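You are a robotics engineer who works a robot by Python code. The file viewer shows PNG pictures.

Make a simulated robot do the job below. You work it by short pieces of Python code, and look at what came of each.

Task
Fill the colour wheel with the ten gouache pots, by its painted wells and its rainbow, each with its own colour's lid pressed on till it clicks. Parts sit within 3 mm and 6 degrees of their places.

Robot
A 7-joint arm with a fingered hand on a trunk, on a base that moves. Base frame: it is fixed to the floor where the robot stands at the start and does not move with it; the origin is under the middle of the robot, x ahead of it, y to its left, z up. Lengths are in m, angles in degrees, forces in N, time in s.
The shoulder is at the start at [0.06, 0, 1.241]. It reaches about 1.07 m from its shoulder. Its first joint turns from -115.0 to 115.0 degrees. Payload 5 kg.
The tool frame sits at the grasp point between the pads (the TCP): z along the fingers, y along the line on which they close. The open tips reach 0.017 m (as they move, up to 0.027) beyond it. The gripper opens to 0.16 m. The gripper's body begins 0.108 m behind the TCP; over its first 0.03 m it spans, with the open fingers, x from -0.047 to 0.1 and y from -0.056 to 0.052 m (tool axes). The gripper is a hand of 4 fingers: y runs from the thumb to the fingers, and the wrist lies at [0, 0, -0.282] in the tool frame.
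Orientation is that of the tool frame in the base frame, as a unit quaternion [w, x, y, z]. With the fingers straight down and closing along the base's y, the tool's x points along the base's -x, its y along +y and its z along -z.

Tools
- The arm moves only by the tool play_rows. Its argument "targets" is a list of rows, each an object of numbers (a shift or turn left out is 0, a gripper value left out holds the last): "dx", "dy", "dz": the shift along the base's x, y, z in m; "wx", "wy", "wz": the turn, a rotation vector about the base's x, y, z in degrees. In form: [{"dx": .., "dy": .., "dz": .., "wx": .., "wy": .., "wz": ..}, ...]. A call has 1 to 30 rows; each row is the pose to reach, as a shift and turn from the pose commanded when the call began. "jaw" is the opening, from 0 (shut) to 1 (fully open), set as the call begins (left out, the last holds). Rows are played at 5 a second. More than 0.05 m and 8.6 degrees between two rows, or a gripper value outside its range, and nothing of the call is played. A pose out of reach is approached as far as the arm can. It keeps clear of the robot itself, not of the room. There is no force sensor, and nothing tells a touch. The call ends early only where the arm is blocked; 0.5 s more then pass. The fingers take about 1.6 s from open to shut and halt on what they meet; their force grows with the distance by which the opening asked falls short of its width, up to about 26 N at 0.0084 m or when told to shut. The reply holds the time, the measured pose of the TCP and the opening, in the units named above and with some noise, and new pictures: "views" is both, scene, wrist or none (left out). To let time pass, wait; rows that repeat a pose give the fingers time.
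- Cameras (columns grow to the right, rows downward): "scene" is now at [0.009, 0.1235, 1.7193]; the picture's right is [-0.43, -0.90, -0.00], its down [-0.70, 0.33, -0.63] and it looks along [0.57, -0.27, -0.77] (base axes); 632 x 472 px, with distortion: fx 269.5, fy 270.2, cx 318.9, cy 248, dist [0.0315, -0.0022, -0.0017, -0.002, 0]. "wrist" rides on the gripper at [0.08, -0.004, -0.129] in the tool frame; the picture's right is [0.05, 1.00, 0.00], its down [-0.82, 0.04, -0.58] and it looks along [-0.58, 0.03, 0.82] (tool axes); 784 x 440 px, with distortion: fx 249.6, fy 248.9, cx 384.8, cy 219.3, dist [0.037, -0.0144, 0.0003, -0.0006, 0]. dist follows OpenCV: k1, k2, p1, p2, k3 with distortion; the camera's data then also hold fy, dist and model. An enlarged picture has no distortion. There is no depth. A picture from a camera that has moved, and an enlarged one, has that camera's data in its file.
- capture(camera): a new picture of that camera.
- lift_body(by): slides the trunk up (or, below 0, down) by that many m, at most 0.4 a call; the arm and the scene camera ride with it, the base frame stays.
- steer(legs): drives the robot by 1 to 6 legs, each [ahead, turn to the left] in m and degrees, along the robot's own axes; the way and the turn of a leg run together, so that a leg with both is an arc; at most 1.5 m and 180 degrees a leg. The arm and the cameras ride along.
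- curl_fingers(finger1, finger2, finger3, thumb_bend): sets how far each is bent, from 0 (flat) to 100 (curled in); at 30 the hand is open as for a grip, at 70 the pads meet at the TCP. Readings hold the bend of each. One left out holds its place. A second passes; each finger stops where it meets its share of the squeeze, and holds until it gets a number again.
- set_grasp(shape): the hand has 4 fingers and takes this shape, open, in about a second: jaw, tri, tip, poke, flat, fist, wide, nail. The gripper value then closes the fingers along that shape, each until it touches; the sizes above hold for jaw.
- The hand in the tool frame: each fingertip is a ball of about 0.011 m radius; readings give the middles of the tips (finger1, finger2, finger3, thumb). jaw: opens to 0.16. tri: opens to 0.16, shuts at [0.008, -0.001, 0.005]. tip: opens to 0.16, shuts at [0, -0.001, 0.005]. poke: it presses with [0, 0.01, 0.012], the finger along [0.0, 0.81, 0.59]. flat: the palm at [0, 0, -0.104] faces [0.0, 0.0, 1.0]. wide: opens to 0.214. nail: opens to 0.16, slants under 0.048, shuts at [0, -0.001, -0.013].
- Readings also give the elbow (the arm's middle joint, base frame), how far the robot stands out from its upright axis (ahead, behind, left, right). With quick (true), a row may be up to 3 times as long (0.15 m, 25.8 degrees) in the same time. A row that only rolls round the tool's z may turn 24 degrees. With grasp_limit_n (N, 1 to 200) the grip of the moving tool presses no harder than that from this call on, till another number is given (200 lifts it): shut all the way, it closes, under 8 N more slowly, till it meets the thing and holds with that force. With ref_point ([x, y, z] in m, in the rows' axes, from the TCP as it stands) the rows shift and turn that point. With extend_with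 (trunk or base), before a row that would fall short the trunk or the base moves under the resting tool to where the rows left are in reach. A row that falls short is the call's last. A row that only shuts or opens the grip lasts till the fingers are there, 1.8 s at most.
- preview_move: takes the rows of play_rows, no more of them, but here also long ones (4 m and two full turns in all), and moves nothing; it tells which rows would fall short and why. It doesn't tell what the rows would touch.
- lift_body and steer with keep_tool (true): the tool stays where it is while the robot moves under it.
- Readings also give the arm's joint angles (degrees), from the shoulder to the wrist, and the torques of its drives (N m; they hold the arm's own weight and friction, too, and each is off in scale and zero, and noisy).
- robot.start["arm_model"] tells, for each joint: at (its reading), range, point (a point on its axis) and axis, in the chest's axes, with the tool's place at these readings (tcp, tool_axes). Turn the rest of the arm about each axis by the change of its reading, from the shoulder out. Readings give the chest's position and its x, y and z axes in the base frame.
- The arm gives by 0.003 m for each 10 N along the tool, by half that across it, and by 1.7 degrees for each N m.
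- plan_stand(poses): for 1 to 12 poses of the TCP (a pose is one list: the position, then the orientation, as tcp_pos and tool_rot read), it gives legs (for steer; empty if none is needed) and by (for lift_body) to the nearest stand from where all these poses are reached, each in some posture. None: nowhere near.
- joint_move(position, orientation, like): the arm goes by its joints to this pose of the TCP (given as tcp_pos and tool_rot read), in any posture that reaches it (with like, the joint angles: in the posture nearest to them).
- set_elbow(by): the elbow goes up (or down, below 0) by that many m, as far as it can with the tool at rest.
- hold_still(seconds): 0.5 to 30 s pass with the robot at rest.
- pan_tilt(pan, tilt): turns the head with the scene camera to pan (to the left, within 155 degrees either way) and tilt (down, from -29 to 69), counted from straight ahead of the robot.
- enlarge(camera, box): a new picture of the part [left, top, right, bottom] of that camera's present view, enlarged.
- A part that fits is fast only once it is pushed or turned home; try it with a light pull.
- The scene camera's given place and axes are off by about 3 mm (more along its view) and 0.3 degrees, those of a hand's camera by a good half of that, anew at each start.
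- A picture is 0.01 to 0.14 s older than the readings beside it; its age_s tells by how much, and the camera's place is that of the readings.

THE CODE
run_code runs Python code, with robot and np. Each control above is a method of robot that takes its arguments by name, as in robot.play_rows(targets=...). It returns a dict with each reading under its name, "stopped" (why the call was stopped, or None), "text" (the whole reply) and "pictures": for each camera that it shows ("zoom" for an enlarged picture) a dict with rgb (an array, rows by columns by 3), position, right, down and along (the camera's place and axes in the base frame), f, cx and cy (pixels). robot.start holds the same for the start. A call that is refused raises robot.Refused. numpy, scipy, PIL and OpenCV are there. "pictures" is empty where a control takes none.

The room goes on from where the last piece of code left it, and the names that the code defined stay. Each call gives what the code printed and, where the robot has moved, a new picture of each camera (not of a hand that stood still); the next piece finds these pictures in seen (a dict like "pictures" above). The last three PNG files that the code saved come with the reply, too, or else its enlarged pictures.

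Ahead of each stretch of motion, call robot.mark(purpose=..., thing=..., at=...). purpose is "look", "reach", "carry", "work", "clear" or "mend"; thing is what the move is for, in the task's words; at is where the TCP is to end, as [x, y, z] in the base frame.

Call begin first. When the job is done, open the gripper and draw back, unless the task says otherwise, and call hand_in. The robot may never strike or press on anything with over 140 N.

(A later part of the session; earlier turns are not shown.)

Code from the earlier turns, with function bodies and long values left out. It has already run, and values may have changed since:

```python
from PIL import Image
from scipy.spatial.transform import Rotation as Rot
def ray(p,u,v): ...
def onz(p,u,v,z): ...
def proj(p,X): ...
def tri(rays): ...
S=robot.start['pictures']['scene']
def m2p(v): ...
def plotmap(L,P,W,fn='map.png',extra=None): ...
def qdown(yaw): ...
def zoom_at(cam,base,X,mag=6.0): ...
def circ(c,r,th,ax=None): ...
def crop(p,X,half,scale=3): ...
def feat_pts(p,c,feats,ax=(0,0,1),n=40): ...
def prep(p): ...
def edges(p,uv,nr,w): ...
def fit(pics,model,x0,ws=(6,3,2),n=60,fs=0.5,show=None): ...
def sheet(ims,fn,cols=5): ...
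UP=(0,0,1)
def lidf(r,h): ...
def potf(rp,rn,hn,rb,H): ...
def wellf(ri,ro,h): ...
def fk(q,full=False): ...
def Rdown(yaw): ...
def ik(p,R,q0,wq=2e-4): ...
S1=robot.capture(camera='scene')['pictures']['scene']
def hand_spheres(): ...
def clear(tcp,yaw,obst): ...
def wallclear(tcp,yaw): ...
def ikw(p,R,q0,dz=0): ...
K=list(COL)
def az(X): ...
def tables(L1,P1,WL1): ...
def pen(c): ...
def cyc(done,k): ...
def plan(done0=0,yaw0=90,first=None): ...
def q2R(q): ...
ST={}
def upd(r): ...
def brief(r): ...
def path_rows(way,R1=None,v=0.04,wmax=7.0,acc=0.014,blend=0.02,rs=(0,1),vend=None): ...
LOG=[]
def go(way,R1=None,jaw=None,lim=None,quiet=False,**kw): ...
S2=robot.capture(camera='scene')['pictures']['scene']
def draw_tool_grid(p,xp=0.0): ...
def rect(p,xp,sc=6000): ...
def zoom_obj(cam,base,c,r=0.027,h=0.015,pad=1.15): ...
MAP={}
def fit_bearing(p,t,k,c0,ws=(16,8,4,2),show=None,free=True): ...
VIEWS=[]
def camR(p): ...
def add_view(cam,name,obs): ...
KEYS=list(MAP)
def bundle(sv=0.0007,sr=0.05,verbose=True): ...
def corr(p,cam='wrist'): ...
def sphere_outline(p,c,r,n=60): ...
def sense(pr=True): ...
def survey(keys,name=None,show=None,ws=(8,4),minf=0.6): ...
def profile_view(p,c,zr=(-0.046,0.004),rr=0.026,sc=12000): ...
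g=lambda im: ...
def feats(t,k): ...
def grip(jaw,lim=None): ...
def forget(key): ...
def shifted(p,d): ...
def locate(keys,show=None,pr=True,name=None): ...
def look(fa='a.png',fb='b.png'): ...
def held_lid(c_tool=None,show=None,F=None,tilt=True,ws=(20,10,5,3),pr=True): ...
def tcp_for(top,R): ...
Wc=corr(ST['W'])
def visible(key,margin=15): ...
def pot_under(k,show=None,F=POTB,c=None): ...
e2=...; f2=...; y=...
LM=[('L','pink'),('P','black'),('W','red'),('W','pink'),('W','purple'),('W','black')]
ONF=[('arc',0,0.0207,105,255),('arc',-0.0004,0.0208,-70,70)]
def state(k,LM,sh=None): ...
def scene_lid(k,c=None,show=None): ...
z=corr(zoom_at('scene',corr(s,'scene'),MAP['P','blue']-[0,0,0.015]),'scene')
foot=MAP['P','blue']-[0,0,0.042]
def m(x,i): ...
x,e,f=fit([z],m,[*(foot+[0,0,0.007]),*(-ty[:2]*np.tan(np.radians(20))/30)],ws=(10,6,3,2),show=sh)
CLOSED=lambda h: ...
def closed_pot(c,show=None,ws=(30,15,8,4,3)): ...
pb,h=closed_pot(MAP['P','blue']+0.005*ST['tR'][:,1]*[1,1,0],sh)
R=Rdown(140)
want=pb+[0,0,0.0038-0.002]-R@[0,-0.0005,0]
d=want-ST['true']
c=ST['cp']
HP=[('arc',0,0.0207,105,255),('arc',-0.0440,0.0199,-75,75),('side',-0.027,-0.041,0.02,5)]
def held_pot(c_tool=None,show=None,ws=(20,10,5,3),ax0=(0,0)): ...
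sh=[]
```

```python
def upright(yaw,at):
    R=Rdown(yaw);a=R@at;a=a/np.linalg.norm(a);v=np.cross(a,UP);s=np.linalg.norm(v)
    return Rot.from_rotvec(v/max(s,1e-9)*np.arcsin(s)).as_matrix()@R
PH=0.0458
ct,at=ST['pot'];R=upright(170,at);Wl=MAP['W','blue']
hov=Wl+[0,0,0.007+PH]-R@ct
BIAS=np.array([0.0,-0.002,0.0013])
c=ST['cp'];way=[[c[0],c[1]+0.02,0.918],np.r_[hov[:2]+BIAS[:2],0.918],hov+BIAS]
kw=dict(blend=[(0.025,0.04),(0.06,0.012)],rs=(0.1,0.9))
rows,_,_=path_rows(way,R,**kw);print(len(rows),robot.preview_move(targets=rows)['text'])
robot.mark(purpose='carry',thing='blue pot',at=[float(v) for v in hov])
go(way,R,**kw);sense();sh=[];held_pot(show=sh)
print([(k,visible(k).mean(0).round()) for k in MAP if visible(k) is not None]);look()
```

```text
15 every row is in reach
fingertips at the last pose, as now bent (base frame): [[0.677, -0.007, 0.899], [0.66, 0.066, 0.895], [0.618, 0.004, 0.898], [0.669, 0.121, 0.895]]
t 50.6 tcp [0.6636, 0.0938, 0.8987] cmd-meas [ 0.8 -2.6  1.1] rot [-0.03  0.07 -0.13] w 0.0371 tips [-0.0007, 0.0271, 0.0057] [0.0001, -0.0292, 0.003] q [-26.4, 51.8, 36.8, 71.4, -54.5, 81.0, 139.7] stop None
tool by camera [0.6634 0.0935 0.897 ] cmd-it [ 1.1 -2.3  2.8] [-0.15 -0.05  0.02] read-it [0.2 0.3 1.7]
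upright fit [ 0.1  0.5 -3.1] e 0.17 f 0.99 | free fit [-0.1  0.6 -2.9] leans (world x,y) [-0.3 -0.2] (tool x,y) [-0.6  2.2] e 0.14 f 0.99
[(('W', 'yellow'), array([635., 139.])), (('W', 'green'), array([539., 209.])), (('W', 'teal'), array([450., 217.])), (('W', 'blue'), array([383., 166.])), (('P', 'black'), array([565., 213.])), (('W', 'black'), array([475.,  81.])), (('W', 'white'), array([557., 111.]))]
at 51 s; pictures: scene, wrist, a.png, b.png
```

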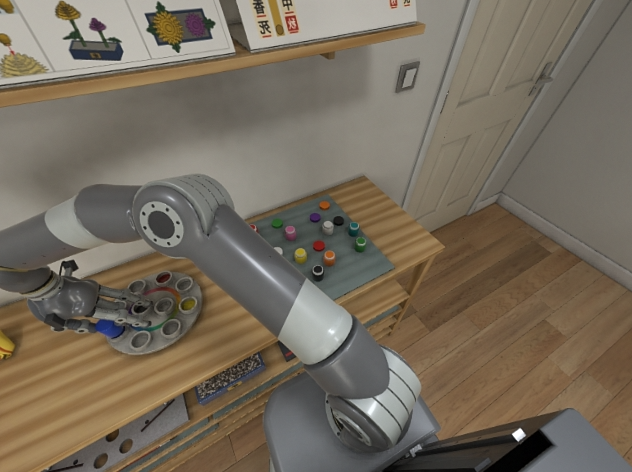

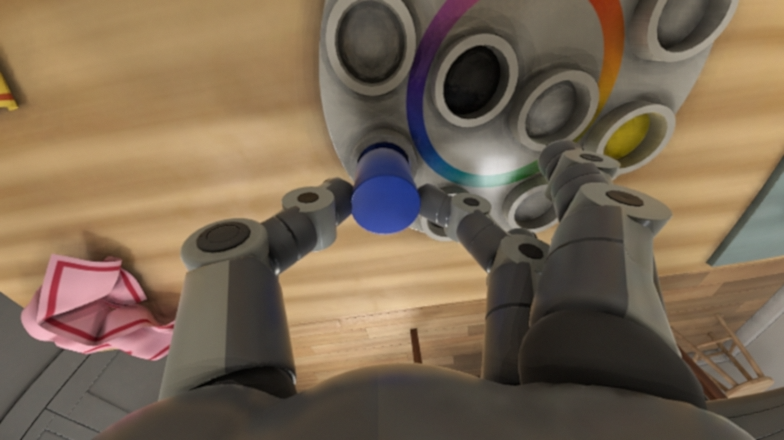

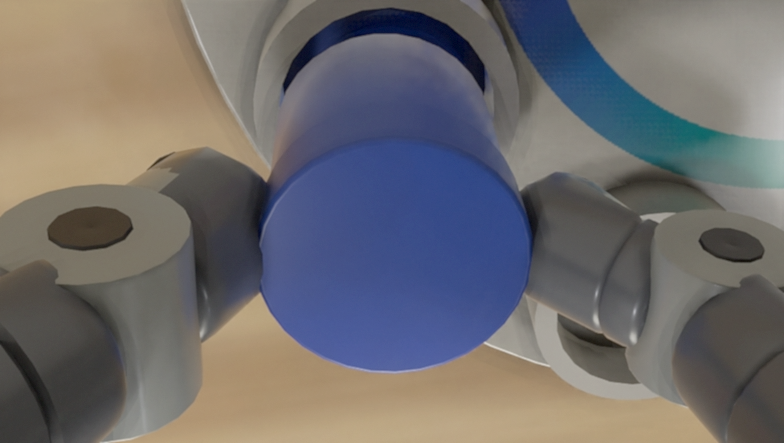

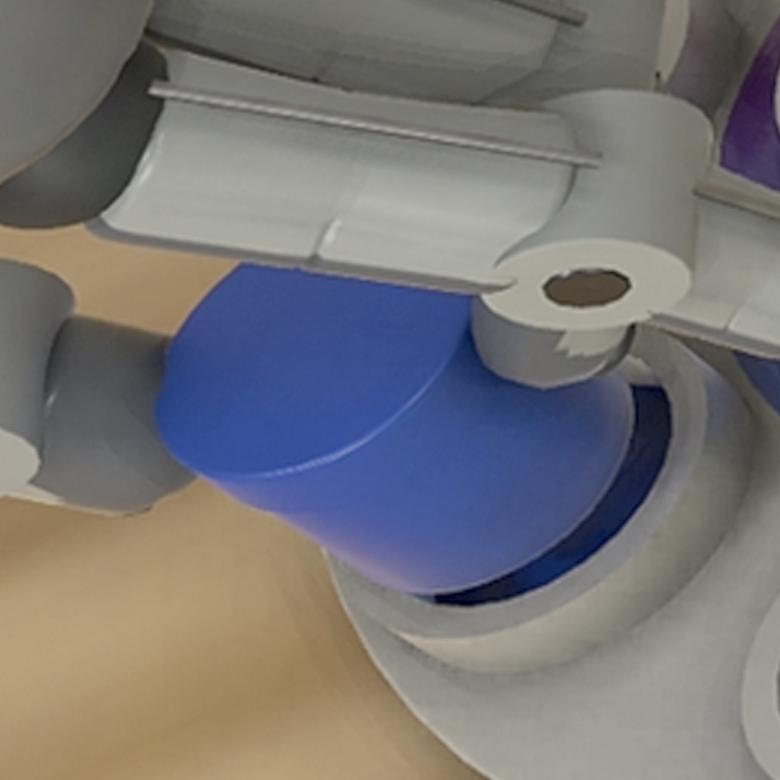

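```python
LW=[('W','purple'),('W','black'),('W','white'),('W','yellow'),('W','orange')]
sh=[];locate(LW,show=sh,name='w6');bundle();locate(LW)
Wc=shifted(corr(ST['W']),ST['off'])
for k in ('black','purple'):
    c=MAP['W',k];p=shifted(corr(zoom_obj('wrist',Wc,c,r=0.03,h=0.012)),ST['off'])
    x,e,f=fit([p],lambda x,i:((x[0],x[1],c[2]),[('arc',0,x[2],0,354),('arc',0,x[3],100,260)],UP),[*c[:2],0.0205,0.0255],ws=(6,3),n=120);print(k,((x[:2]-c[:2])*1000).round(2),x[2:].round(5),e,f)
    y,e,f=fit([p],lambda y,i:((x[0],x[1],c[2]),[('arc',-y[0],x[2],120,240)],UP),[0.0135],ws=(8,4),n=120,show=sh);print(' depth',y,e,f)
def well_under(k,show=None):
    Wc=shifted(corr(ST['W']),ST['off']);c=MAP['W',k]
    p=shifted(corr(zoom_obj('wrist',Wc,c,r=0.03,h=0.012)),ST['off'])
    x,e,f=fit([p],lambda x,i:((x[0],x[1],c[2]),[('arc',0,0.0205,-68,68)],UP),c[:2],ws=(8,4,3),n=120,show=show);print('well under pot: diff',((x-c[:2])*1000).round(2),round(e,2),round(f,2));return np.r_[x,c[2]]
wu=well_under('blue',sh);ct,at=held_pot(show=sh)
foot=ST['true']+ST['tR']@(ct-0.0445*at);print('foot - well',((foot-wu)*1000).round(2),((foot-MAP['W','blue'])*1000).round(2))
z=corr(ST['Z'],'scene');c=MAP['W','blue']
x,e,f=fit([z],lambda x,i:((x[0],x[1],c[2]),[('arc',0,0.0205,-55,55),('arc',0,0.0255,-55,55)],UP),c[:2],ws=(3,2),show=sh)
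y,e2,f2=fit([z],lambda x,i:((x[0],x[1],foot[2]),[('arc',0.0005,0.0199,-70,50)],UP),foot[:2],ws=(3,2),show=sh);print('scene foot - well',((y-x)*1000).round(2),e,f,e2,f2)
sheet(sh,'f.png',6)
```

```text
true [0.663  0.0941 0.8972] cmd-true [ 1.5 -3.   2.6] spread [0.13 0.08 0.12] 5
Traceback (most recent call last):
  File "code46", line 3, in <module>
    sh=[];locate(LW,show=sh,name='w6');bundle();locate(LW)
                                       ~~~~~~^^
  File "code20", line 29, in bundle
    s=least_squares(res,x0,x_scale=1e-3,method='lm');x=s.x;sd=np.sqrt(np.diag(np.linalg.inv(s.jac.T@s.jac)))
                                                                              ~~~~~~~~~~~~~^^^^^^^^^^^^^^^
numpy.linalg.LinAlgError: Singular matrix
at 51 s; pictures: 351_zoom.png, 352_zoom.png, 353_zoom.png
```

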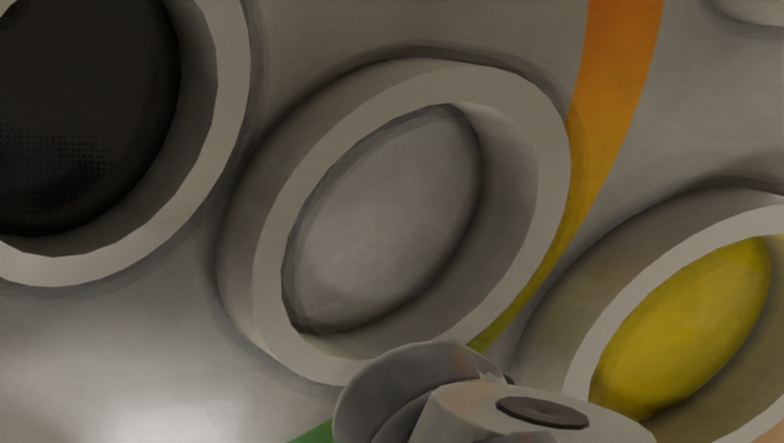

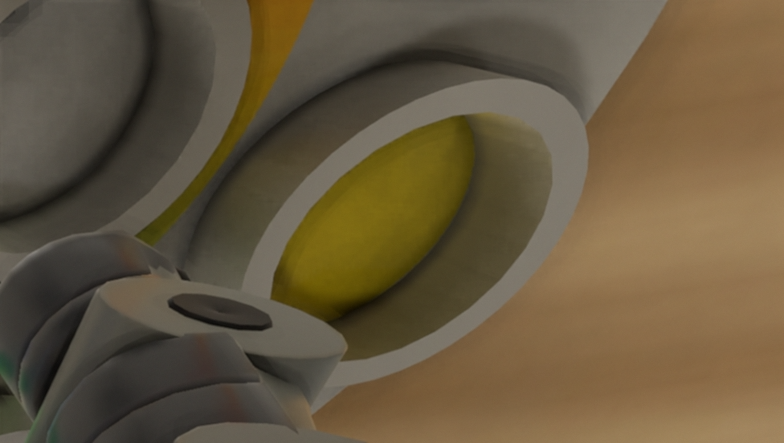

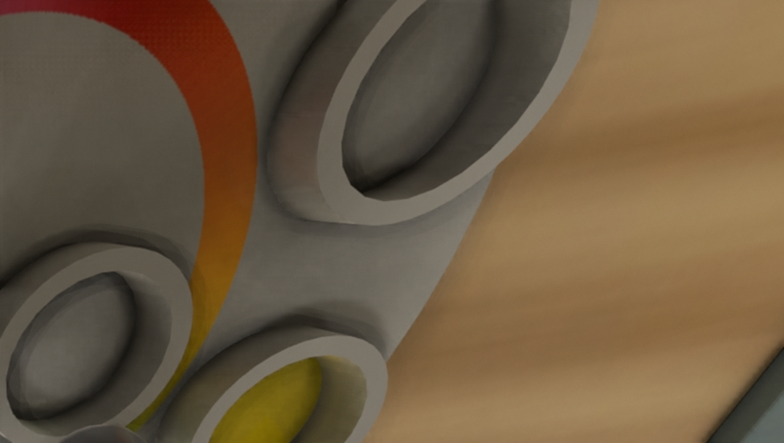

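```python
def drop(key):
    forget(key)
    if key in KEYS: KEYS.remove(key)
drop(('L','blue'));drop(('P','blue'))
sh=[];bundle();locate(LW,show=sh)
Wc=shifted(corr(ST['W']),ST['off'])
for k in ('black','purple'):
    c=MAP['W',k];p=shifted(corr(zoom_obj('wrist',Wc,c,r=0.03,h=0.012)),ST['off'])
    x,e,f=fit([p],lambda x,i:((x[0],x[1],c[2]),[('arc',0,x[2],0,354),('arc',0,x[3],100,260)],UP),[*c[:2],0.0205,0.0255],ws=(6,3),n=120);print(k,((x[:2]-c[:2])*1000).round(2),x[2:].round(5),e,f)
    y,e,f=fit([p],lambda y,i:((x[0],x[1],c[2]),[('arc',-y[0],x[2],120,240)],UP),[0.0135],ws=(8,4),n=120,show=sh);print(' depth',y,e,f)
def well_under(k,show=None):
    Wc=shifted(corr(ST['W']),ST['off']);c=MAP['W',k]
    p=shifted(corr(zoom_obj('wrist',Wc,c,r=0.03,h=0.012)),ST['off'])
    x,e,f=fit([p],lambda x,i:((x[0],x[1],c[2]),[('arc',0,0.0205,-68,68)],UP),c[:2],ws=(8,4,3),n=120,show=show);print('well under pot: diff',((x-c[:2])*1000).round(2),round(e,2),round(f,2));return np.r_[x,c[2]]
wu=well_under('blue',sh);ct,at=held_pot(show=sh)
foot=ST['true']+ST['tR']@(ct-0.0445*at);print('foot - well',((foot-wu)*1000).round(2),((foot-MAP['W','blue'])*1000).round(2))
z=corr(ST['Z'],'scene');c=MAP['W','blue']
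x,e,f=fit([z],lambda x,i:((x[0],x[1],c[2]),[('arc',0,0.0205,-55,55),('arc',0,0.0255,-55,55)],UP),c[:2],ws=(3,2),show=sh)
y,e2,f2=fit([z],lambda x,i:((x[0],x[1],foot[2]),[('arc',0.0005,0.0199,-70,50)],UP),foot[:2],ws=(3,2),show=sh);print('scene foot - well',((y-x)*1000).round(2),e,f,e2,f2)
sheet(sh,'f.png',6)
```

```text
z [0.8388 0.8691 0.849 ] sd [0.002 0.002 0.002] scale [-0.0042 -0.0027 -0.0008] [0.0022 0.002  0.0021] xy sd [0.0009 0.0009]
scene [ 1.8 -0.6 -1.4] [-0.01  0.33  0.17] sd [1.1 1.6 1.9] [0.05 0.07 0.06]
wrist [-0.4  0.1  0.9] [-0.05  0.14  0.16] sd [0.8 1.3 1.8] [0.05 0.05 0.06]
w1 5 rms 0.46 max 0.8 [ 0.5 -0.5  0. ] [ 0.01  0.   -0.01]
w0 6 rms 0.37 max 1.0 [0.1 0.1 0. ] [-0.02 -0.02  0.02]
s0 28 rms 0.4 max 1.5 [-0.1  0.1 -0.4] [-0.01 -0.   -0.01]
s1 28 rms 0.34 max 1.5 [ 0.2 -0.5  0.1] [0.02 0.   0.01]
s2 28 rms 0.38 max 1.3 [-0.1  0.2  0.3] [-0.01  0.   -0.01]
w2 2 rms 0.29 max 0.3 [ 0.4  0.6 -0.5] [-0.01  0.01 -0.  ]
w3 4 rms 0.4 max 0.7 [-0.5  0.2  0. ] [-0.02  0.03  0.03]
w4 2 rms 0.3 max 0.4 [-0.1 -0.1  0.5] [ 0.01 -0.   -0.02]
w5 6 rms 0.27 max 0.6 [-0.2 -0.6 -0.3] [-0.   -0.02 -0.05]
w6 5 rms 0.33 max 0.5 [-0.2  0.3  0.1] [-0.01 -0.    0.02]
true [0.6633 0.0939 0.8973] cmd-true [ 1.2 -2.7  2.5] spread [0.09 0.08 0.12] 5
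black [-0.02 -0.02] [0.0205  0.02545] 0.15940333733891848 1.0
 depth [0.01355623] 0.2406798375075459 1.0
purple [0.09 0.1 ] [0.02053 0.02548] 0.15891228246810968 1.0
 depth [0.01305656] 0.16770497980021595 1.0
well under pot: diff [-0.07  0.16] 0.25 1.0
upright fit [ 0.   0.5 -3.2] e 0.21 f 0.99 | free fit [-0.1  0.6 -3.2] leans (world x,y) [-0.2 -0.2] (tool x,y) [-0.4  2.2] e 0.13 f 0.98
foot - well [-1.27  1.09  7.03] [-1.34  1.25  7.03]
scene foot - well [-1.41  1.03] 0.07628153432749438 1.0 0.08107271624128283 1.0
at 51 s; pictures: f.png
```

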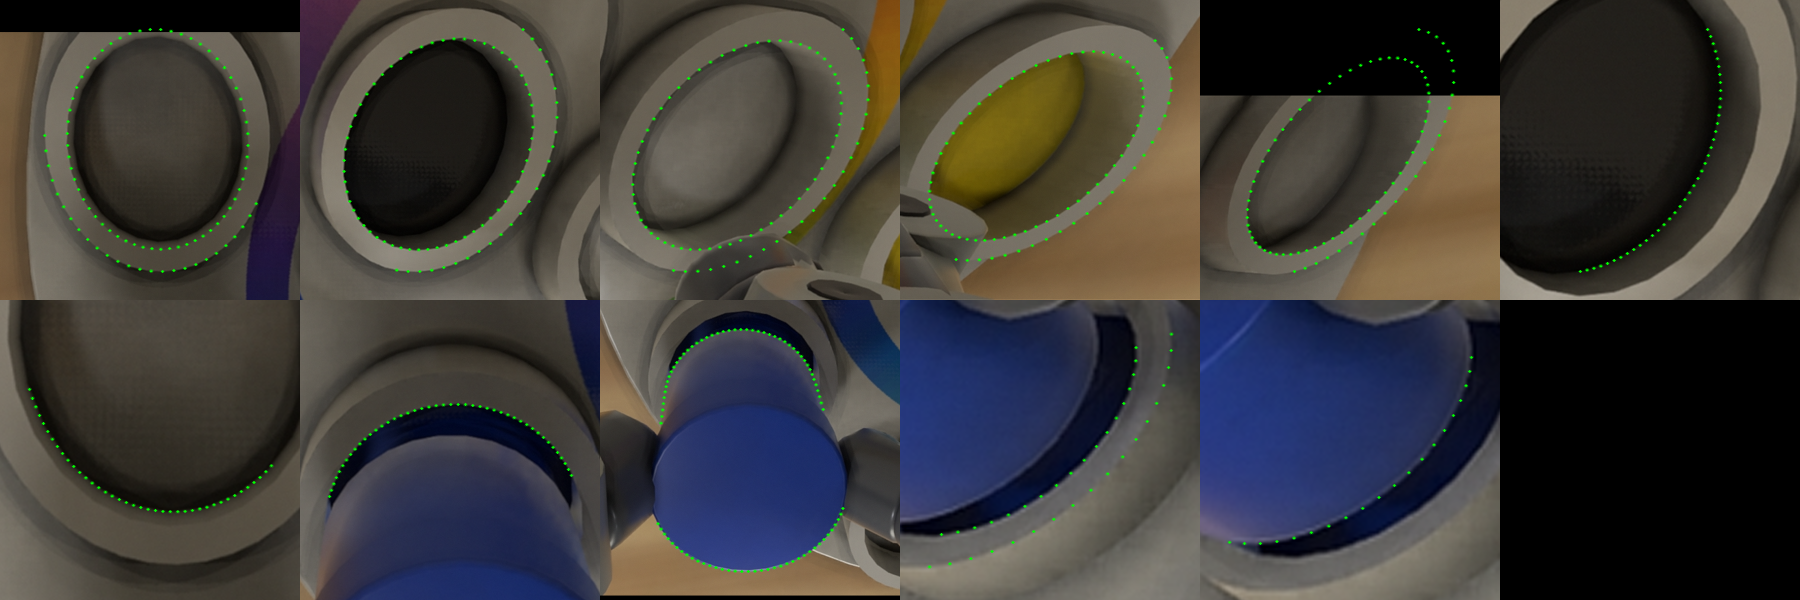

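```python
d=np.r_[0.00135,-0.0011,-0.0095];c=ST['cp']
robot.mark(purpose='carry',thing='blue pot',at=[float(v) for v in ST['true']+[0.00135,-0.0011,-0.02]])
go([c+[d[0],d[1],-0.002],c+d],v=0.004,acc=0.004,blend=0.002)
sense(pr=False);sh=[];locate(LW[:4]);ct,at=held_pot(show=sh)
foot=ST['true']+ST['tR']@(ct-0.0445*at);print('foot - well',((foot-MAP['W','blue'])*1000).round(2),ST['r']['joint torques'],LOG[-2]['joint torques']);look()
```

```text
t 51.7 tcp [0.6665, 0.0929, 0.888] cmd-meas [-0.7 -2.8  2.3] rot [-0.03  0.07 -0.02] w 0.0371 tips [-0.0007, 0.0271, 0.0057] [0.0001, -0.0292, 0.003] q [-26.3, 52.3, 36.5, 71.7, -54.3, 79.9, 140.2] stop None
true [0.6647 0.0921 0.8885] cmd-true [ 1.1 -2.   1.8] spread [0.15 0.14 0.14] 4
upright fit [-0.1  0.5 -3. ] e 0.31 f 0.84 | free fit [ 1.2  0.6 -4.1] leans (world x,y) [ 1.6 -0.5] (tool x,y) [1.4 2.2] e 0.21 f 0.96
foot - well [ 0.02 -0.39 -0.81] [1.32, -28.61, 6.2, -15.12, -0.25, 0.06, -0.03] [1.6, -28.53, 6.8, -14.24, -0.35, 0.0, 0.02]
at 52 s; pictures: scene, wrist, a.png, b.png
```

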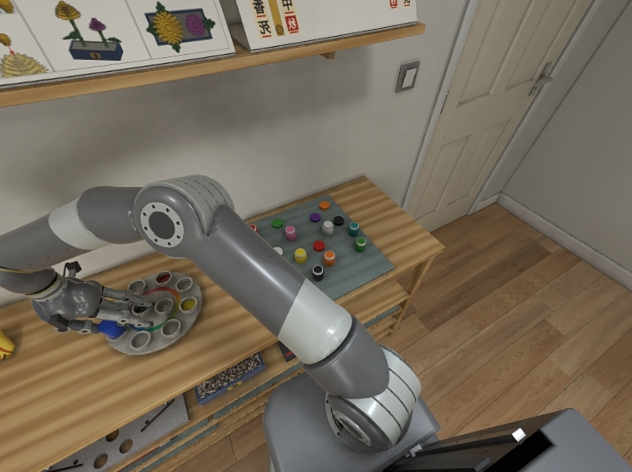

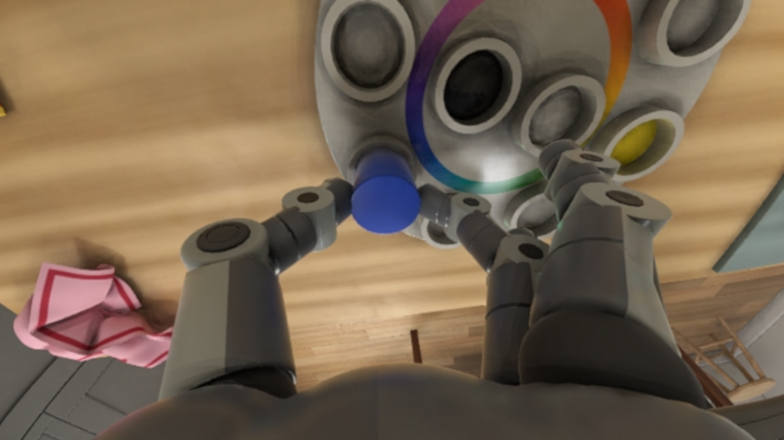

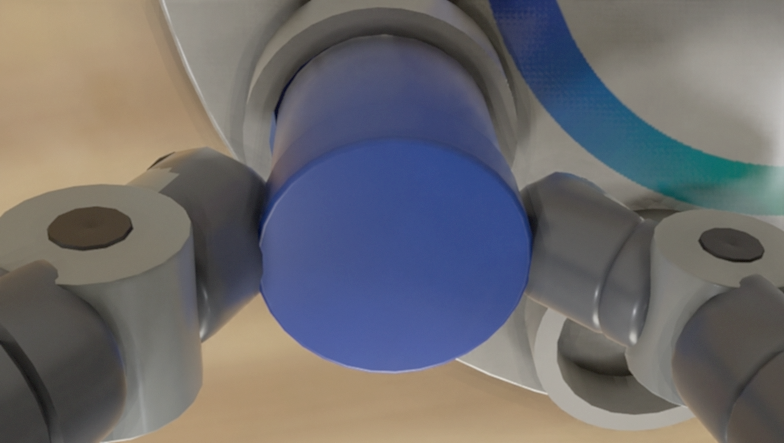

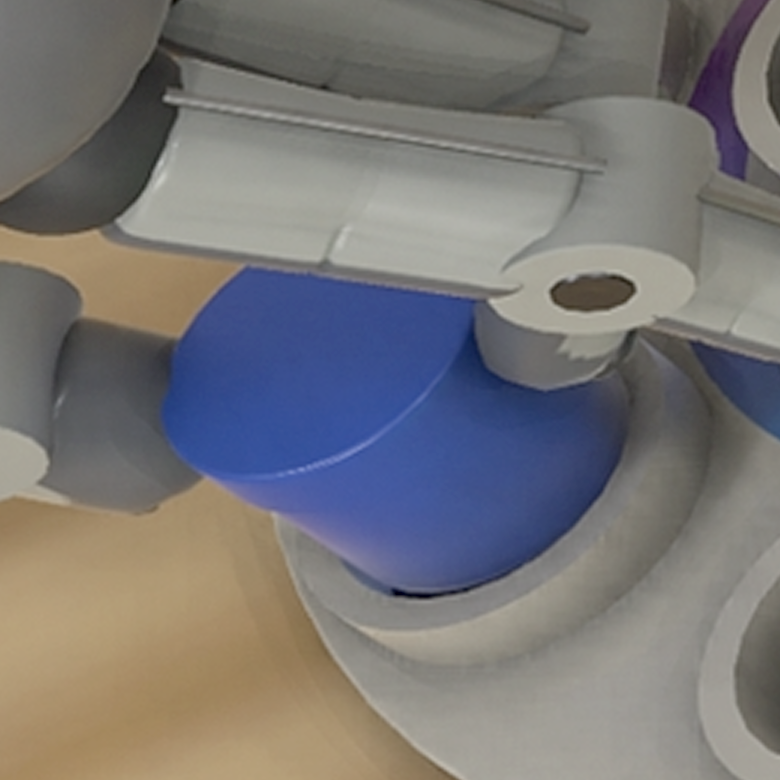

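```python
go([ST['cp']+[0,0.0004,-0.0125]],v=0.005,acc=0.004)
sense(pr=False);locate(LW[:4]);print(ST['r']['joint torques'])
robot.mark(purpose='clear',thing='blue pot',at=[float(v) for v in ST['true']])
grip(0.33);sense(pr=False);locate(LW[:4]);look()
def seated(k,show=None):
    Wc=shifted(corr(ST['W']),ST['off']);c=MAP['W',k]+[0,0,PH-0.014]
    p=shifted(corr(zoom_obj('wrist',Wc,c,r=0.027,h=0.035,pad=1.05)),ST['off'])
    x,e,f=fit([p],lambda x,i:(x,[('arc',0,0.0207,100,260),('side',-0.016,-0.026,0.02,4),('arc',-0.0004,0.0208,-60,60)],UP),c,ws=(8,4,3),n=90,show=show);print('lid top - expected',((x-c)*1000).round(2),round(e,2),round(f,2))
sh=[];seated('blue',sh);sheet(sh,'f.png')
```

```text
t 52.7 tcp [0.6663, 0.0912, 0.8781] cmd-meas [-0.5 -0.7 -0.3] rot [-0.03  0.07 -0.02] w 0.0371 tips [-0.0007, 0.0271, 0.0057] [0.0001, -0.0292, 0.003] q [-26.4, 53.1, 36.2, 72.0, -54.2, 78.6, 140.9] stop None
true [0.6649 0.0923 0.877 ] cmd-true [ 0.9 -1.8  0.8] spread [0.08 0.12 0.17] 4
[0.34, -27.57, 6.32, -14.52, -0.39, 0.02, -0.03]
t 54.2 tcp [0.6652, 0.0918, 0.8771] cmd-meas [ 0.6 -1.3  0.7] rot [-0.03  0.07 -0.02] w 0.0534 tips [0.0003, 0.0371, 0.0054] [0.0006, -0.0393, 0.0036] q [-26.4, 53.2, 36.2, 72.0, -54.2, 78.5, 140.9] stop None
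true [0.665  0.0922 0.8766] cmd-true [ 0.7 -1.7  1.3] spread [0.1  0.15 0.12] 4
lid top - expected [ 0.5  -0.37  0.12] 0.23 0.8
at 54 s; pictures: scene, wrist, a.png, b.png, f.png
```

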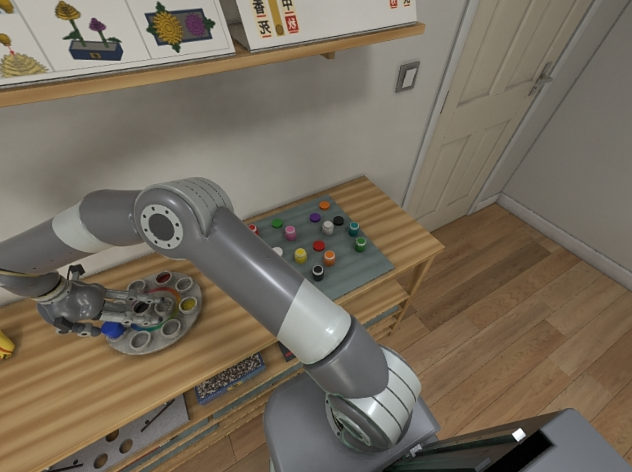

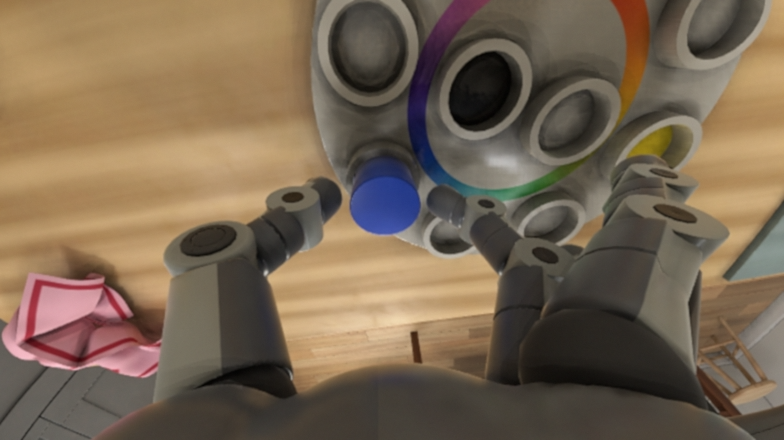

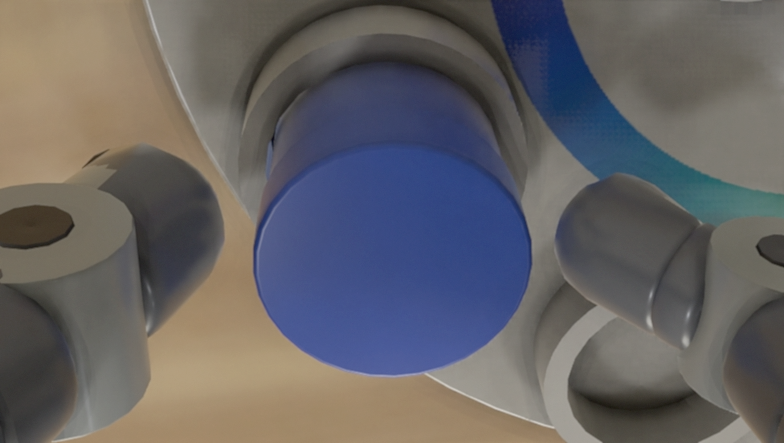

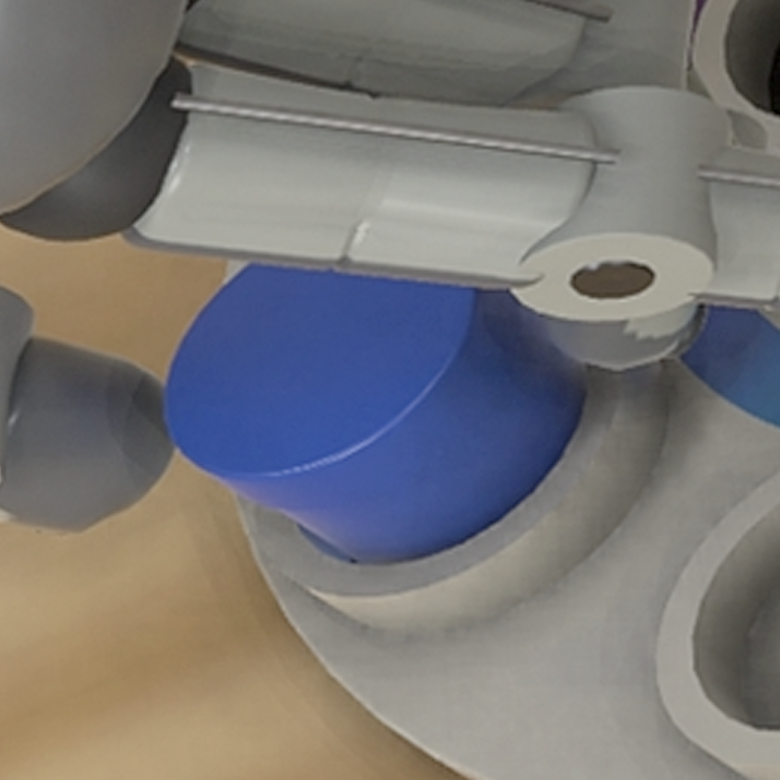

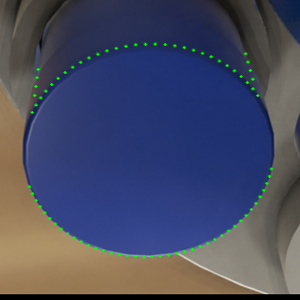

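```python
def vpic(p,name):
    v=[w for w in VIEWS if w['name']==name][0];q=dict(p);q['position']=v['fit'][0];q['right'],q['down'],q['along']=v['fit'][1].T;return q
s0,s1,s2=vpic(S,'s0'),vpic(S1,'s1'),vpic(S2,'s2')
print('switch',tri([ray(s0,455,90),ray(s1,398,119),ray(s2,408,76.5)]))
print('corner',tri([ray(s0,412,168),ray(s1,361,201),ray(s2,365,176)]))
for p,uv in ((s0,(118,270)),(s0,(412,168)),(s2,(365,176))): print(onz(p,*uv,0.825).round(3))
print('shelf',tri([ray(s0,480,59),ray(s1,409,94),ray(s2,425,26)]))
sn=corr(robot.capture(camera='scene')['pictures']['scene'],'scene')
z=corr(robot.enlarge(camera='scene',box=[290,20,460,147])['pictures']['zoom'],'scene');Image.fromarray(z['rgb']).save('a.png');Zsh=z
def hand_spheres(idle):
    out=[]
    def cap(a,b,r0,r1,n=4):
        for t in np.linspace(0,1,n): out.append([*(np.array(a)*(1-t)+np.array(b)*t),r0+(r1-r0)*t])
    cap((0,.037,.007),(0,.0556,-.0135),.0115,.013);cap((0,.0556,-.0135),(0,.067,-.052),.013,.014)
    cap((0,-.040,.005),(0,-.046,-.020),.014,.016);cap((0,-.046,-.020),(0,-.065,-.057),.016,.018)
    for s in (1,-1):
        for tip,dip in [((.125,-.014),(.117,-.04)),((.112,-.003),(.11,-.03)),((.094,.006),(.098,-.021))][:idle]:
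            cap((s*.03,*tip),(s*.03,*dip),.012,.013,3)
    return np.array(out)
HS2,HS3=hand_spheres(2),hand_spheres(3)
def clear(tcp,yaw,obst,HS=HS3):
    Pw=HS[:,:3]@Rdown(yaw).T+tcp; best=9
    for (x,y,zt,r) in obst:
        dh=np.maximum(np.hypot(Pw[:,0]-x,Pw[:,1]-y)-r,0);dv=np.maximum(Pw[:,2]-zt,0)
        best=min(best,(np.hypot(dh,dv)-HS[:,3]).min())
    return best
def wallclear(tcp,yaw):
    pts=np.array([[.1,.02,0],[.1,-.028,0],[.045,.137,0],[-.045,.137,0],[.016,-.08,0],[-.016,-.08,0],[-.047,-.056,0],[.047,-.056,0]])@Rdown(yaw).T+tcp
    return (0.975-0.04*(pts[:,1]+0.912)-pts[:,0]).min()
YW=np.arange(70,301,5);DY=np.abs(YW[:,None]-YW[None,:])
def tables():
    T={}
    for k in K:
        for t,z in (('L',0.8466),('P',0.870),('W',0.878)):
            X=MAP[t,k];M=np.zeros((10,len(YW)))
            for j,kk in enumerate(K):
                tcp=np.array([X[0],X[1],z])
                if t=='L': M[j]=[min(clear(tcp,y,[(*MAP['P',kk][:2],.869,.02)]),clear(tcp,y,[(*MAP['L',kk][:2],.839,.021)],HS2[:16]) if kk!=k else 1,
                                     clear(tcp,y,[(*MAP['L',kk][:2],.839,.021)])+0.016 if kk!=k else 1) for y in YW]
                elif kk==k: M[j]=1
                elif t=='P': M[j]=[clear(tcp,y,[(*MAP['P',kk][:2],.869,.02)]) for y in YW]
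                else: M[j]=[clear(tcp,y,[(*MAP['W',kk][:2],.881,.021)]) for y in YW]
            base=np.array([min(wallclear(np.array([X[0],X[1],0]),y), 1 if y>=112+0.8*az(X) else -1) for y in YW])
            T[t,k]=(M,base)
    return T
TB=tables()
DONE=1<<K.index('blue')
c,pl=plan(DONE,170);print(c)
for x in pl: print(x)
```

```text
switch (array([ 0.9658451 , -1.04630698,  1.20188837]), [np.float64(0.00022809259883359523), np.float64(0.0010669411556328864), np.float64(0.001154955851145403)])
corner (array([ 0.95563863, -0.91683993,  0.83341279]), [np.float64(0.0010448020123628634), np.float64(0.0017491614412503314), np.float64(0.0009118484429954701)])
[0.909 0.563 0.825]
[ 0.964 -0.927  0.825]
[ 0.964 -0.924  0.825]
shelf (array([ 0.76795878, -0.87328863,  1.39396106]), [np.float64(0.0005012853244265328), np.float64(0.0007114192884038376), np.float64(0.00036908031433865735)])
152.0209109586027
('black', 150, 150, 150, 15, 11, 38)
('purple', 150, 150, 200, 13, 29, 14)
('teal', 190, 185, 185, 17, 32, 24)
('yellow', 185, 200, 200, 16, 11, 56)
('pink', 200, 200, 190, 14, 21, 11)
('white', 190, 190, 205, 28, 84, 11)
('red', 185, 140, 145, 22, 11, 11)
('green', 130, 130, 145, 12, 69, 11)
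('orange', 130, 130, 170, 15, 99, 13)
at 54 s; pictures: a.png
```

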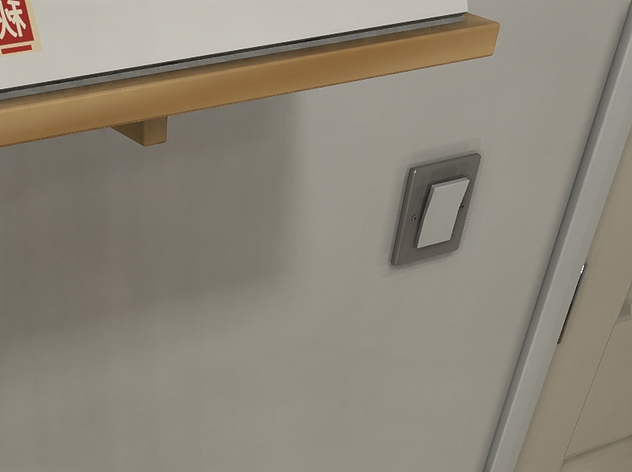

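```python
import warnings;warnings.filterwarnings('ignore')
GONE={('L','blue'),('P','blue'),('W','blue')}
_feats=feats
def feats(t,k):
    if t=='T': return [('arc',0,0.0207,98,262),('side',-0.002,-0.009,0.021,4)]
    return _feats(t,k)
def obstacles(skip=()):
    ob=[]
    for (t,k),X in MAP.items():
        if (t,k) in skip: continue
        if t=='W': ob.append((X[0],X[1],X[2],0.0255,(t,k)))
        elif (t,k) not in GONE: ob.append((X[0],X[1],X[2],0.02 if t=='P' else 0.021,(t,k)))
    return ob
def occluded(key):
    o=np.array(corr(ST['W'])['position']);X=circ(MAP[key],0.019,np.linspace(0,2*np.pi,12,endpoint=False))
    tp=ST['tips'];sp=[list(h) for h in HS3[:16]]
    for i in (0,2):
        for t in np.linspace(0,1,8): sp.append([*(tp[i]*(1-t)+np.array([tp[i][0],.075,-.075])*t),0.013])
    sp+=[[0,.06,-.075,.014],[0,-.055,-.08,.018]]
    if ST.get('hold'): sp+=[[0,0,z,0.021] for z in ((0.012,) if ST['hold']=='lid' else (0.005,0.02,0.035))]
    sp=np.array(sp);Cw=sp[:,:3]@ST['tR'].T+ST['tp'];n=0
    for x in X:
        d=x-o;D=np.linalg.norm(d);d/=D;t=(Cw-o)@d
        n+=bool(((np.linalg.norm(Cw-o-np.outer(t,d),axis=1)<sp[:,3])&(t<D)).any())
    return n/12
def locate2(skip=(),show=None,nmax=5,pr=True,name=None):
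    Wc=corr(ST['W']);o=np.array(Wc['position']);cand=[]
    for key in MAP:
        if key in GONE or key in skip or key==('P','white'): continue
        rg=np.linalg.norm(MAP[key]-o)
        if rg>0.42 or (MAP[key]-o)@Wc['along']<0.05: continue
        uv=proj(Wc,circ(MAP[key],0.02,np.linspace(0,2*np.pi,12,endpoint=False)))
        ins=((uv[:,0]>3)&(uv[:,0]<781)&(uv[:,1]>3)&(uv[:,1]<360)).mean()
        oc=occluded(key)+1-ins
        if oc<0.3: cand.append((rg*(1+2*oc)*(1.4 if key[0]=='T' else 1),key))
    res=[];ob={}
    for _,key in sorted(cand)[:nmax+2]:
        if len(res)>=nmax: break
        t,k=key;p=zoom_obj('wrist',Wc,MAP[key],r=0.027 if t!='W' else 0.03,h=0.012);pc=corr(p)
        best=None
        starts=[np.median([r[1] for r in res],0)] if res else []
        starts+=[ST['tp']-(ST['cp']-bias_at(ST['cp'])),np.zeros(3)]
        for d0 in starts:
            if np.linalg.norm(d0)>0.006: continue
            try: x,e,f=fit_bearing(pc,t,k,MAP[key]+d0,ws=(12,6,3))
            except Exception: continue
            if np.isfinite(e) and np.linalg.norm(x-MAP[key])<0.005 and (best is None or f>best[2]): best=(x,e,f)
            if best and best[2]>0.88: break
        if best and best[2]>0.72 and best[1]<0.5:
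            x=best[0];res.append((key,x-MAP[key],x-o))
            if key in KEYS: ob[key]=(p,np.array(p['position'])+camR(p)@(camR(pc).T@(x-pc['position'])))
            if show is not None: fit([pc],lambda y,i:(y,feats(t,k),UP),x,ws=(2,),show=show)
    def solve(res):
        Aa=np.eye(3)/0.0012**2;b=np.zeros(3)
        for key,d,v in res:
            rg=np.linalg.norm(v);u=np.outer(v,v)/rg**2;m=2 if key[0]=='T' else 1
            Wt=(np.eye(3)-u)/(m*(0.00008+0.0006*rg))**2+u/(m*(0.0001+0.003*rg))**2;Aa=Aa+Wt;b=b+Wt@d
        return np.linalg.solve(Aa,b)
    def perp(r,d): v=r[2]/np.linalg.norm(r[2]);e=r[1]-d;return np.linalg.norm(e-v*(e@v))
    d=solve(res)
    while len(res)>2 and max(perp(r,d) for r in res)>0.0007:
        w=max(res,key=lambda r:perp(r,d));print('  outlier',w[0],((w[1]-d)*1000).round(1));ob.pop(w[0],None);res=[r for r in res if r is not w];d=solve(res)
    ST['off']=d;ST['true']=ST['tp']-d;ST['nlm']=len(res)
    if name and len(ob)>1: add_view('wrist',name,ob)
    if pr: print('true',ST['true'].round(4),'cmd-true',((ST['cp']-ST['true'])*1000).round(1),'from',' '.join('%s-%s(%.1f)'%(*r[0],perp(r,d)*1000) for r in res))
    return ST['true']
BIASES=[(np.array([0.523,-0.556,0.86]),np.array([0.0004,-0.0008,0.001])),(np.array([0.678,-0.293,0.89]),np.array([-0.0005,-0.0024,0.0014])),(np.array([0.664,0.093,0.89]),np.array([0.0011,-0.0023,0.0020]))]
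def bias_at(p):
    w=np.array([1/(np.linalg.norm(q[:2]-p[:2])**2+0.05**2)**1.5 for q,b in BIASES]);return (w[:,None]*np.array([b for q,b in BIASES])).sum(0)/w.sum()
def learn(): 
    if ST['nlm']>=2: BIASES.append((ST['true'].copy(),ST['cp']-ST['true']))
def check_path(way,R1,skip=(),idle=3,**kw):
    rows,_,_=path_rows(way,R1,**kw);HSx=hand_spheres(idle);ob=obstacles(skip);worst=(9,None);wl=9
    seq=np.array([[0]*6]+[[r[a] for a in ('dx','dy','dz','wx','wy','wz')] for r in rows])
    lag=seq.copy()
    for i in range(1,len(seq)): lag[i]=0.3*lag[i-1]+0.7*seq[i]
    for sq in (seq,lag):
      for i in range(len(sq)-1):
        for t in (0.25,0.5,0.75,1):
            s=sq[i]*(1-t)+sq[i+1]*t;p=ST['cp']+s[:3];p=p-bias_at(p);R=Rot.from_rotvec(s[3:],degrees=True).as_matrix()@ST['cR']
            Pw=HSx[:,:3]@R.T+p
            for (x,y,zt,r,key) in ob:
                c=(np.hypot(np.maximum(np.hypot(Pw[:,0]-x,Pw[:,1]-y)-r,0),np.maximum(Pw[:,2]-zt,0))-HSx[:,3]).min()
                if ST.get('hold'):
                    zb=p[2]-ST['lid'][2]-(0.012 if ST['hold']=='lid' else PH)
                    if not(ST['hold']=='pot' and key[0]=='W' and key==ST.get('goal')) and key!=ST.get('goal'): c=min(c,np.hypot(max(np.hypot(p[0]-x,p[1]-y)-r-0.021,0),max(zb-zt,0)))
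                if c<worst[0]: worst=(c,key,i)
            yaw=np.degrees(np.arctan2(-R[1,0],-R[0,0]));wl=min(wl,wallclear(np.r_[p[:2],0],yaw))
    pv=robot.preview_move(targets=rows)
    print('rows',len(rows),'clearance %.1f mm'%(worst[0]*1000),worst[1:],'wall %.0f mm'%(wl*1000),pv['text'].split('\n')[0])
    return worst[0]>0.005 and wl>0.008 and 'every row is in reach' in pv['text']
def travel(way,R1,skip=(),idle=3,jaw=None,lim=None,**kw):
    assert check_path(way,R1,skip,idle,**kw),'path refused by my check'
    return go(way,R1,jaw=jaw,lim=lim,**kw)
ZPICK=0.8464
def note_seated(k,show=None):
    Wc=shifted(corr(ST['W']),ST['off']);c=MAP['W',k]+[0,0,PH-0.014]
    p=shifted(corr(zoom_obj('wrist',Wc,c,r=0.027,h=0.035,pad=1.05)),ST['off'])
    x,e,f=fit([p],lambda x,i:(x,[('arc',0,0.0207,98,262),('side',-0.002,-0.009,0.021,4)],UP),c,ws=(8,4,3),n=90,show=show)
    y,e2,f2=fit([p],lambda y,i:((y[0],y[1],c[2]),[('arc',0,0.0207,98,262),('side',-0.002,-0.009,0.021,4)],UP),c[:2],ws=(8,4,3),n=90)
    print(k,'seated: lid top - expected',((x-c)*1000).round(2),round(e,2),round(f,2),'at nominal height',((y-c[:2])*1000).round(2));MAP['T',k]=np.r_[y,c[2]];GONE.add(('W',k))
def to_lid(k,yaw,prev,zt=0.918):
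    ST['hold']=None;R=Rdown(yaw);X=MAP['L',k];tgt=np.r_[X[:2],0.859]-R@[0,-0.0005,0];b=bias_at(tgt);c=ST['cp']
    robot.mark(purpose='reach',thing=k+' lid',at=[float(tgt[0]),float(tgt[1]),ZPICK])
    L=np.linalg.norm(tgt[:2]-c[:2]);tot=L+zt-c[2]+zt-0.859
    travel([[c[0],c[1],zt],np.r_[tgt[:2]+b[:2],zt],tgt+b],R,skip=[('L',k),('T',prev)],idle=1,blend=[(0.018,0.05),(0.07,0.03)],rs=(0.04/tot,1-0.06/tot),v=0.045)
    sense(pr=False);locate2(name='L'+k);learn()
note_seated('blue')
to_lid('black',150,'blue');look()
```

```text
blue seated: lid top - expected [ 0.05 -0.35 -0.41] 0.24 0.98 at nominal height [ 0.4  -0.37]
rows 24 clearance 12.2 mm (('W', 'blue'), 0) wall 101 mm every row is in reach
t 59.5 tcp [0.7636, -0.6654, 0.8604] cmd-meas [ 1.3 -1.7 -0.3] rot [-0.09 -0.33 -0.34] w 0.0521 tips [0.0003, 0.0376, 0.0066] [0.0006, -0.0393, 0.0036] q [43.7, 48.1, 29.4, 81.4, -44.2, 67.4, 90.8] stop None
true [ 0.764  -0.6646  0.8587] cmd-true [ 0.8 -2.5  1.4] from L-black(0.5) L-purple(0.1) P-teal(0.2) P-green(0.3) L-red(0.3)
at 59 s; pictures: scene, wrist, a.png, b.png
```

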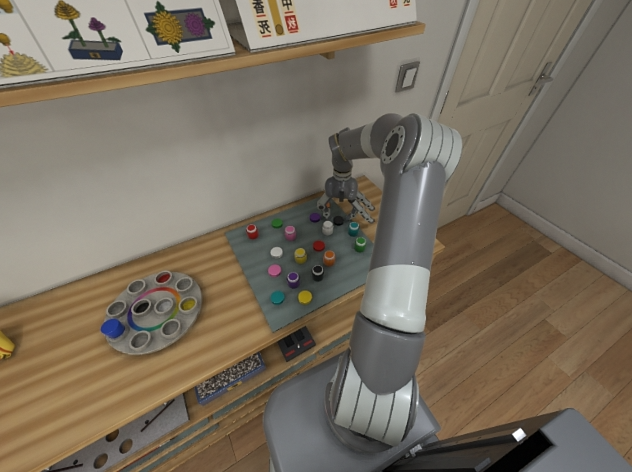

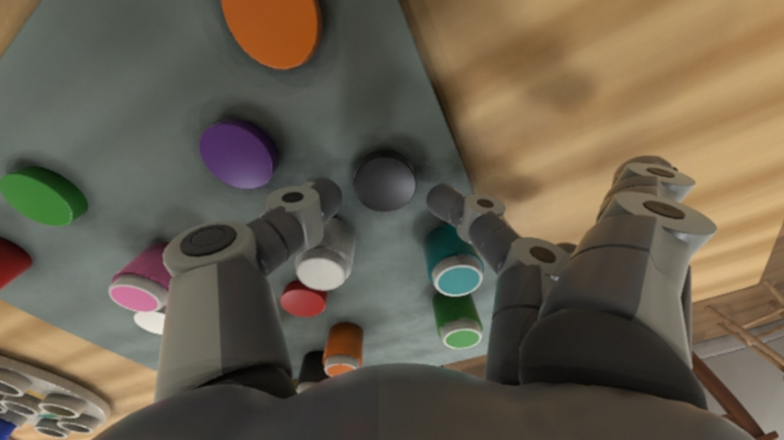

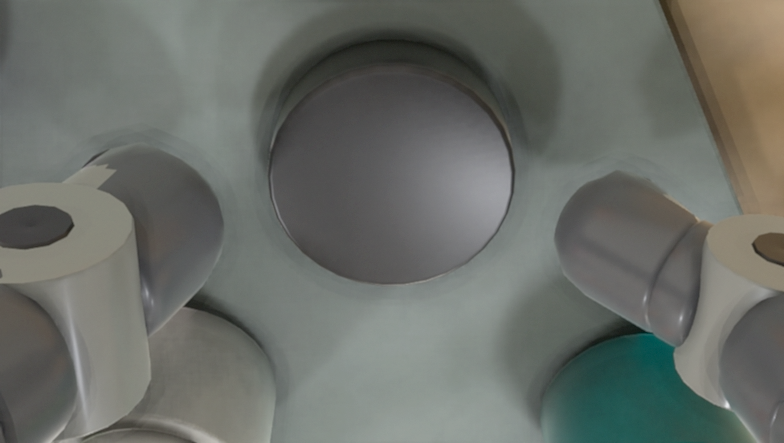

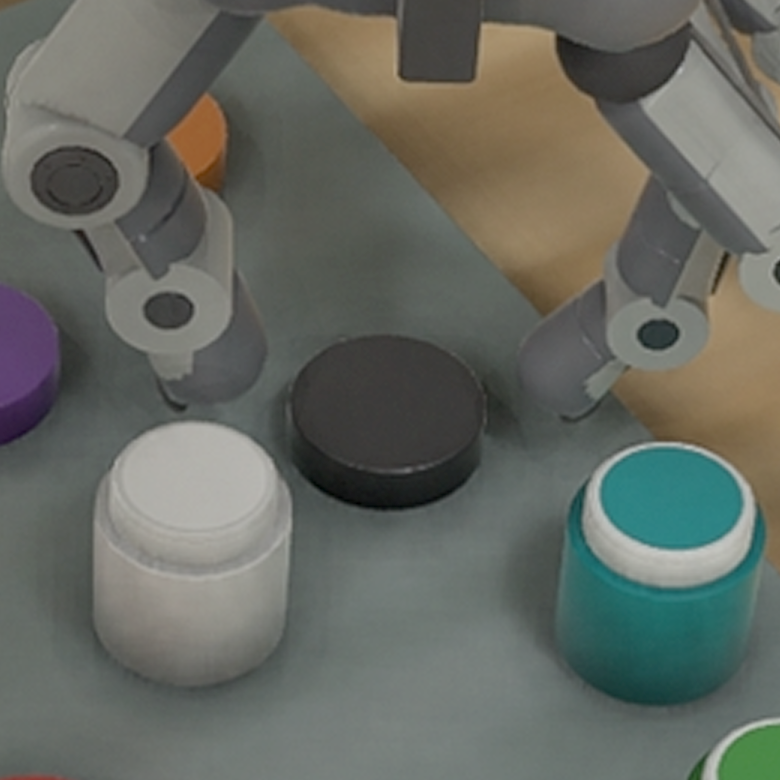

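```python
def pick(k,yaw,lim=5):
    R=Rdown(yaw);want=np.r_[MAP['L',k][:2],ZPICK-0.0002]-R@[0,-0.0005,0];d=want-ST['true'];c=ST['cp']
    assert np.linalg.norm(d[:2])<0.004,d
    go([c+[d[0],d[1],-0.005],c+d],v=0.006,acc=0.004,blend=0.003,quiet=True);sense(pr=False);locate2()
    if ST['true'][2]>ZPICK+0.0005:
        go([ST['cp']+[0,0,ZPICK-0.0002-ST['true'][2]]],quiet=True);sense(pr=False);locate2()
    grip(0,lim=lim);drop(('L',k));GONE.add(('L',k));ST['hold']='lid'
    sense(pr=False);sh=[];held_lid([0,0,0.008],show=sh);ST['lid0']=ST['lid'].copy();return sh
sh=pick('black',150);look()
```

```text
true [ 0.7654 -0.6668  0.8466] cmd-true [ 0.1 -1.6  1. ] from L-purple(0.2) P-teal(0.1) L-red(0.1) P-pink(0.2)
t 61.7 tcp [0.7661, -0.6669, 0.8474] cmd-meas [-0.6 -1.5  0.2] rot [ 0.05 -0.25 -0.34] w 0.0376 tips [0.0, 0.0265, 0.0066] [0.0001, -0.0316, 0.0042] q [43.5, 49.2, 28.9, 81.1, -44.2, 66.3, 91.2] stop None
level fit [-0.9 -1.7  8.4] e 0.44 f 0.67 | tilt fit [-0.6 -1.3  8.7] axis leans to tool x,y [2.3 1.8] e 0.49 f 0.75
at 62 s; pictures: scene, wrist, a.png, b.png
```

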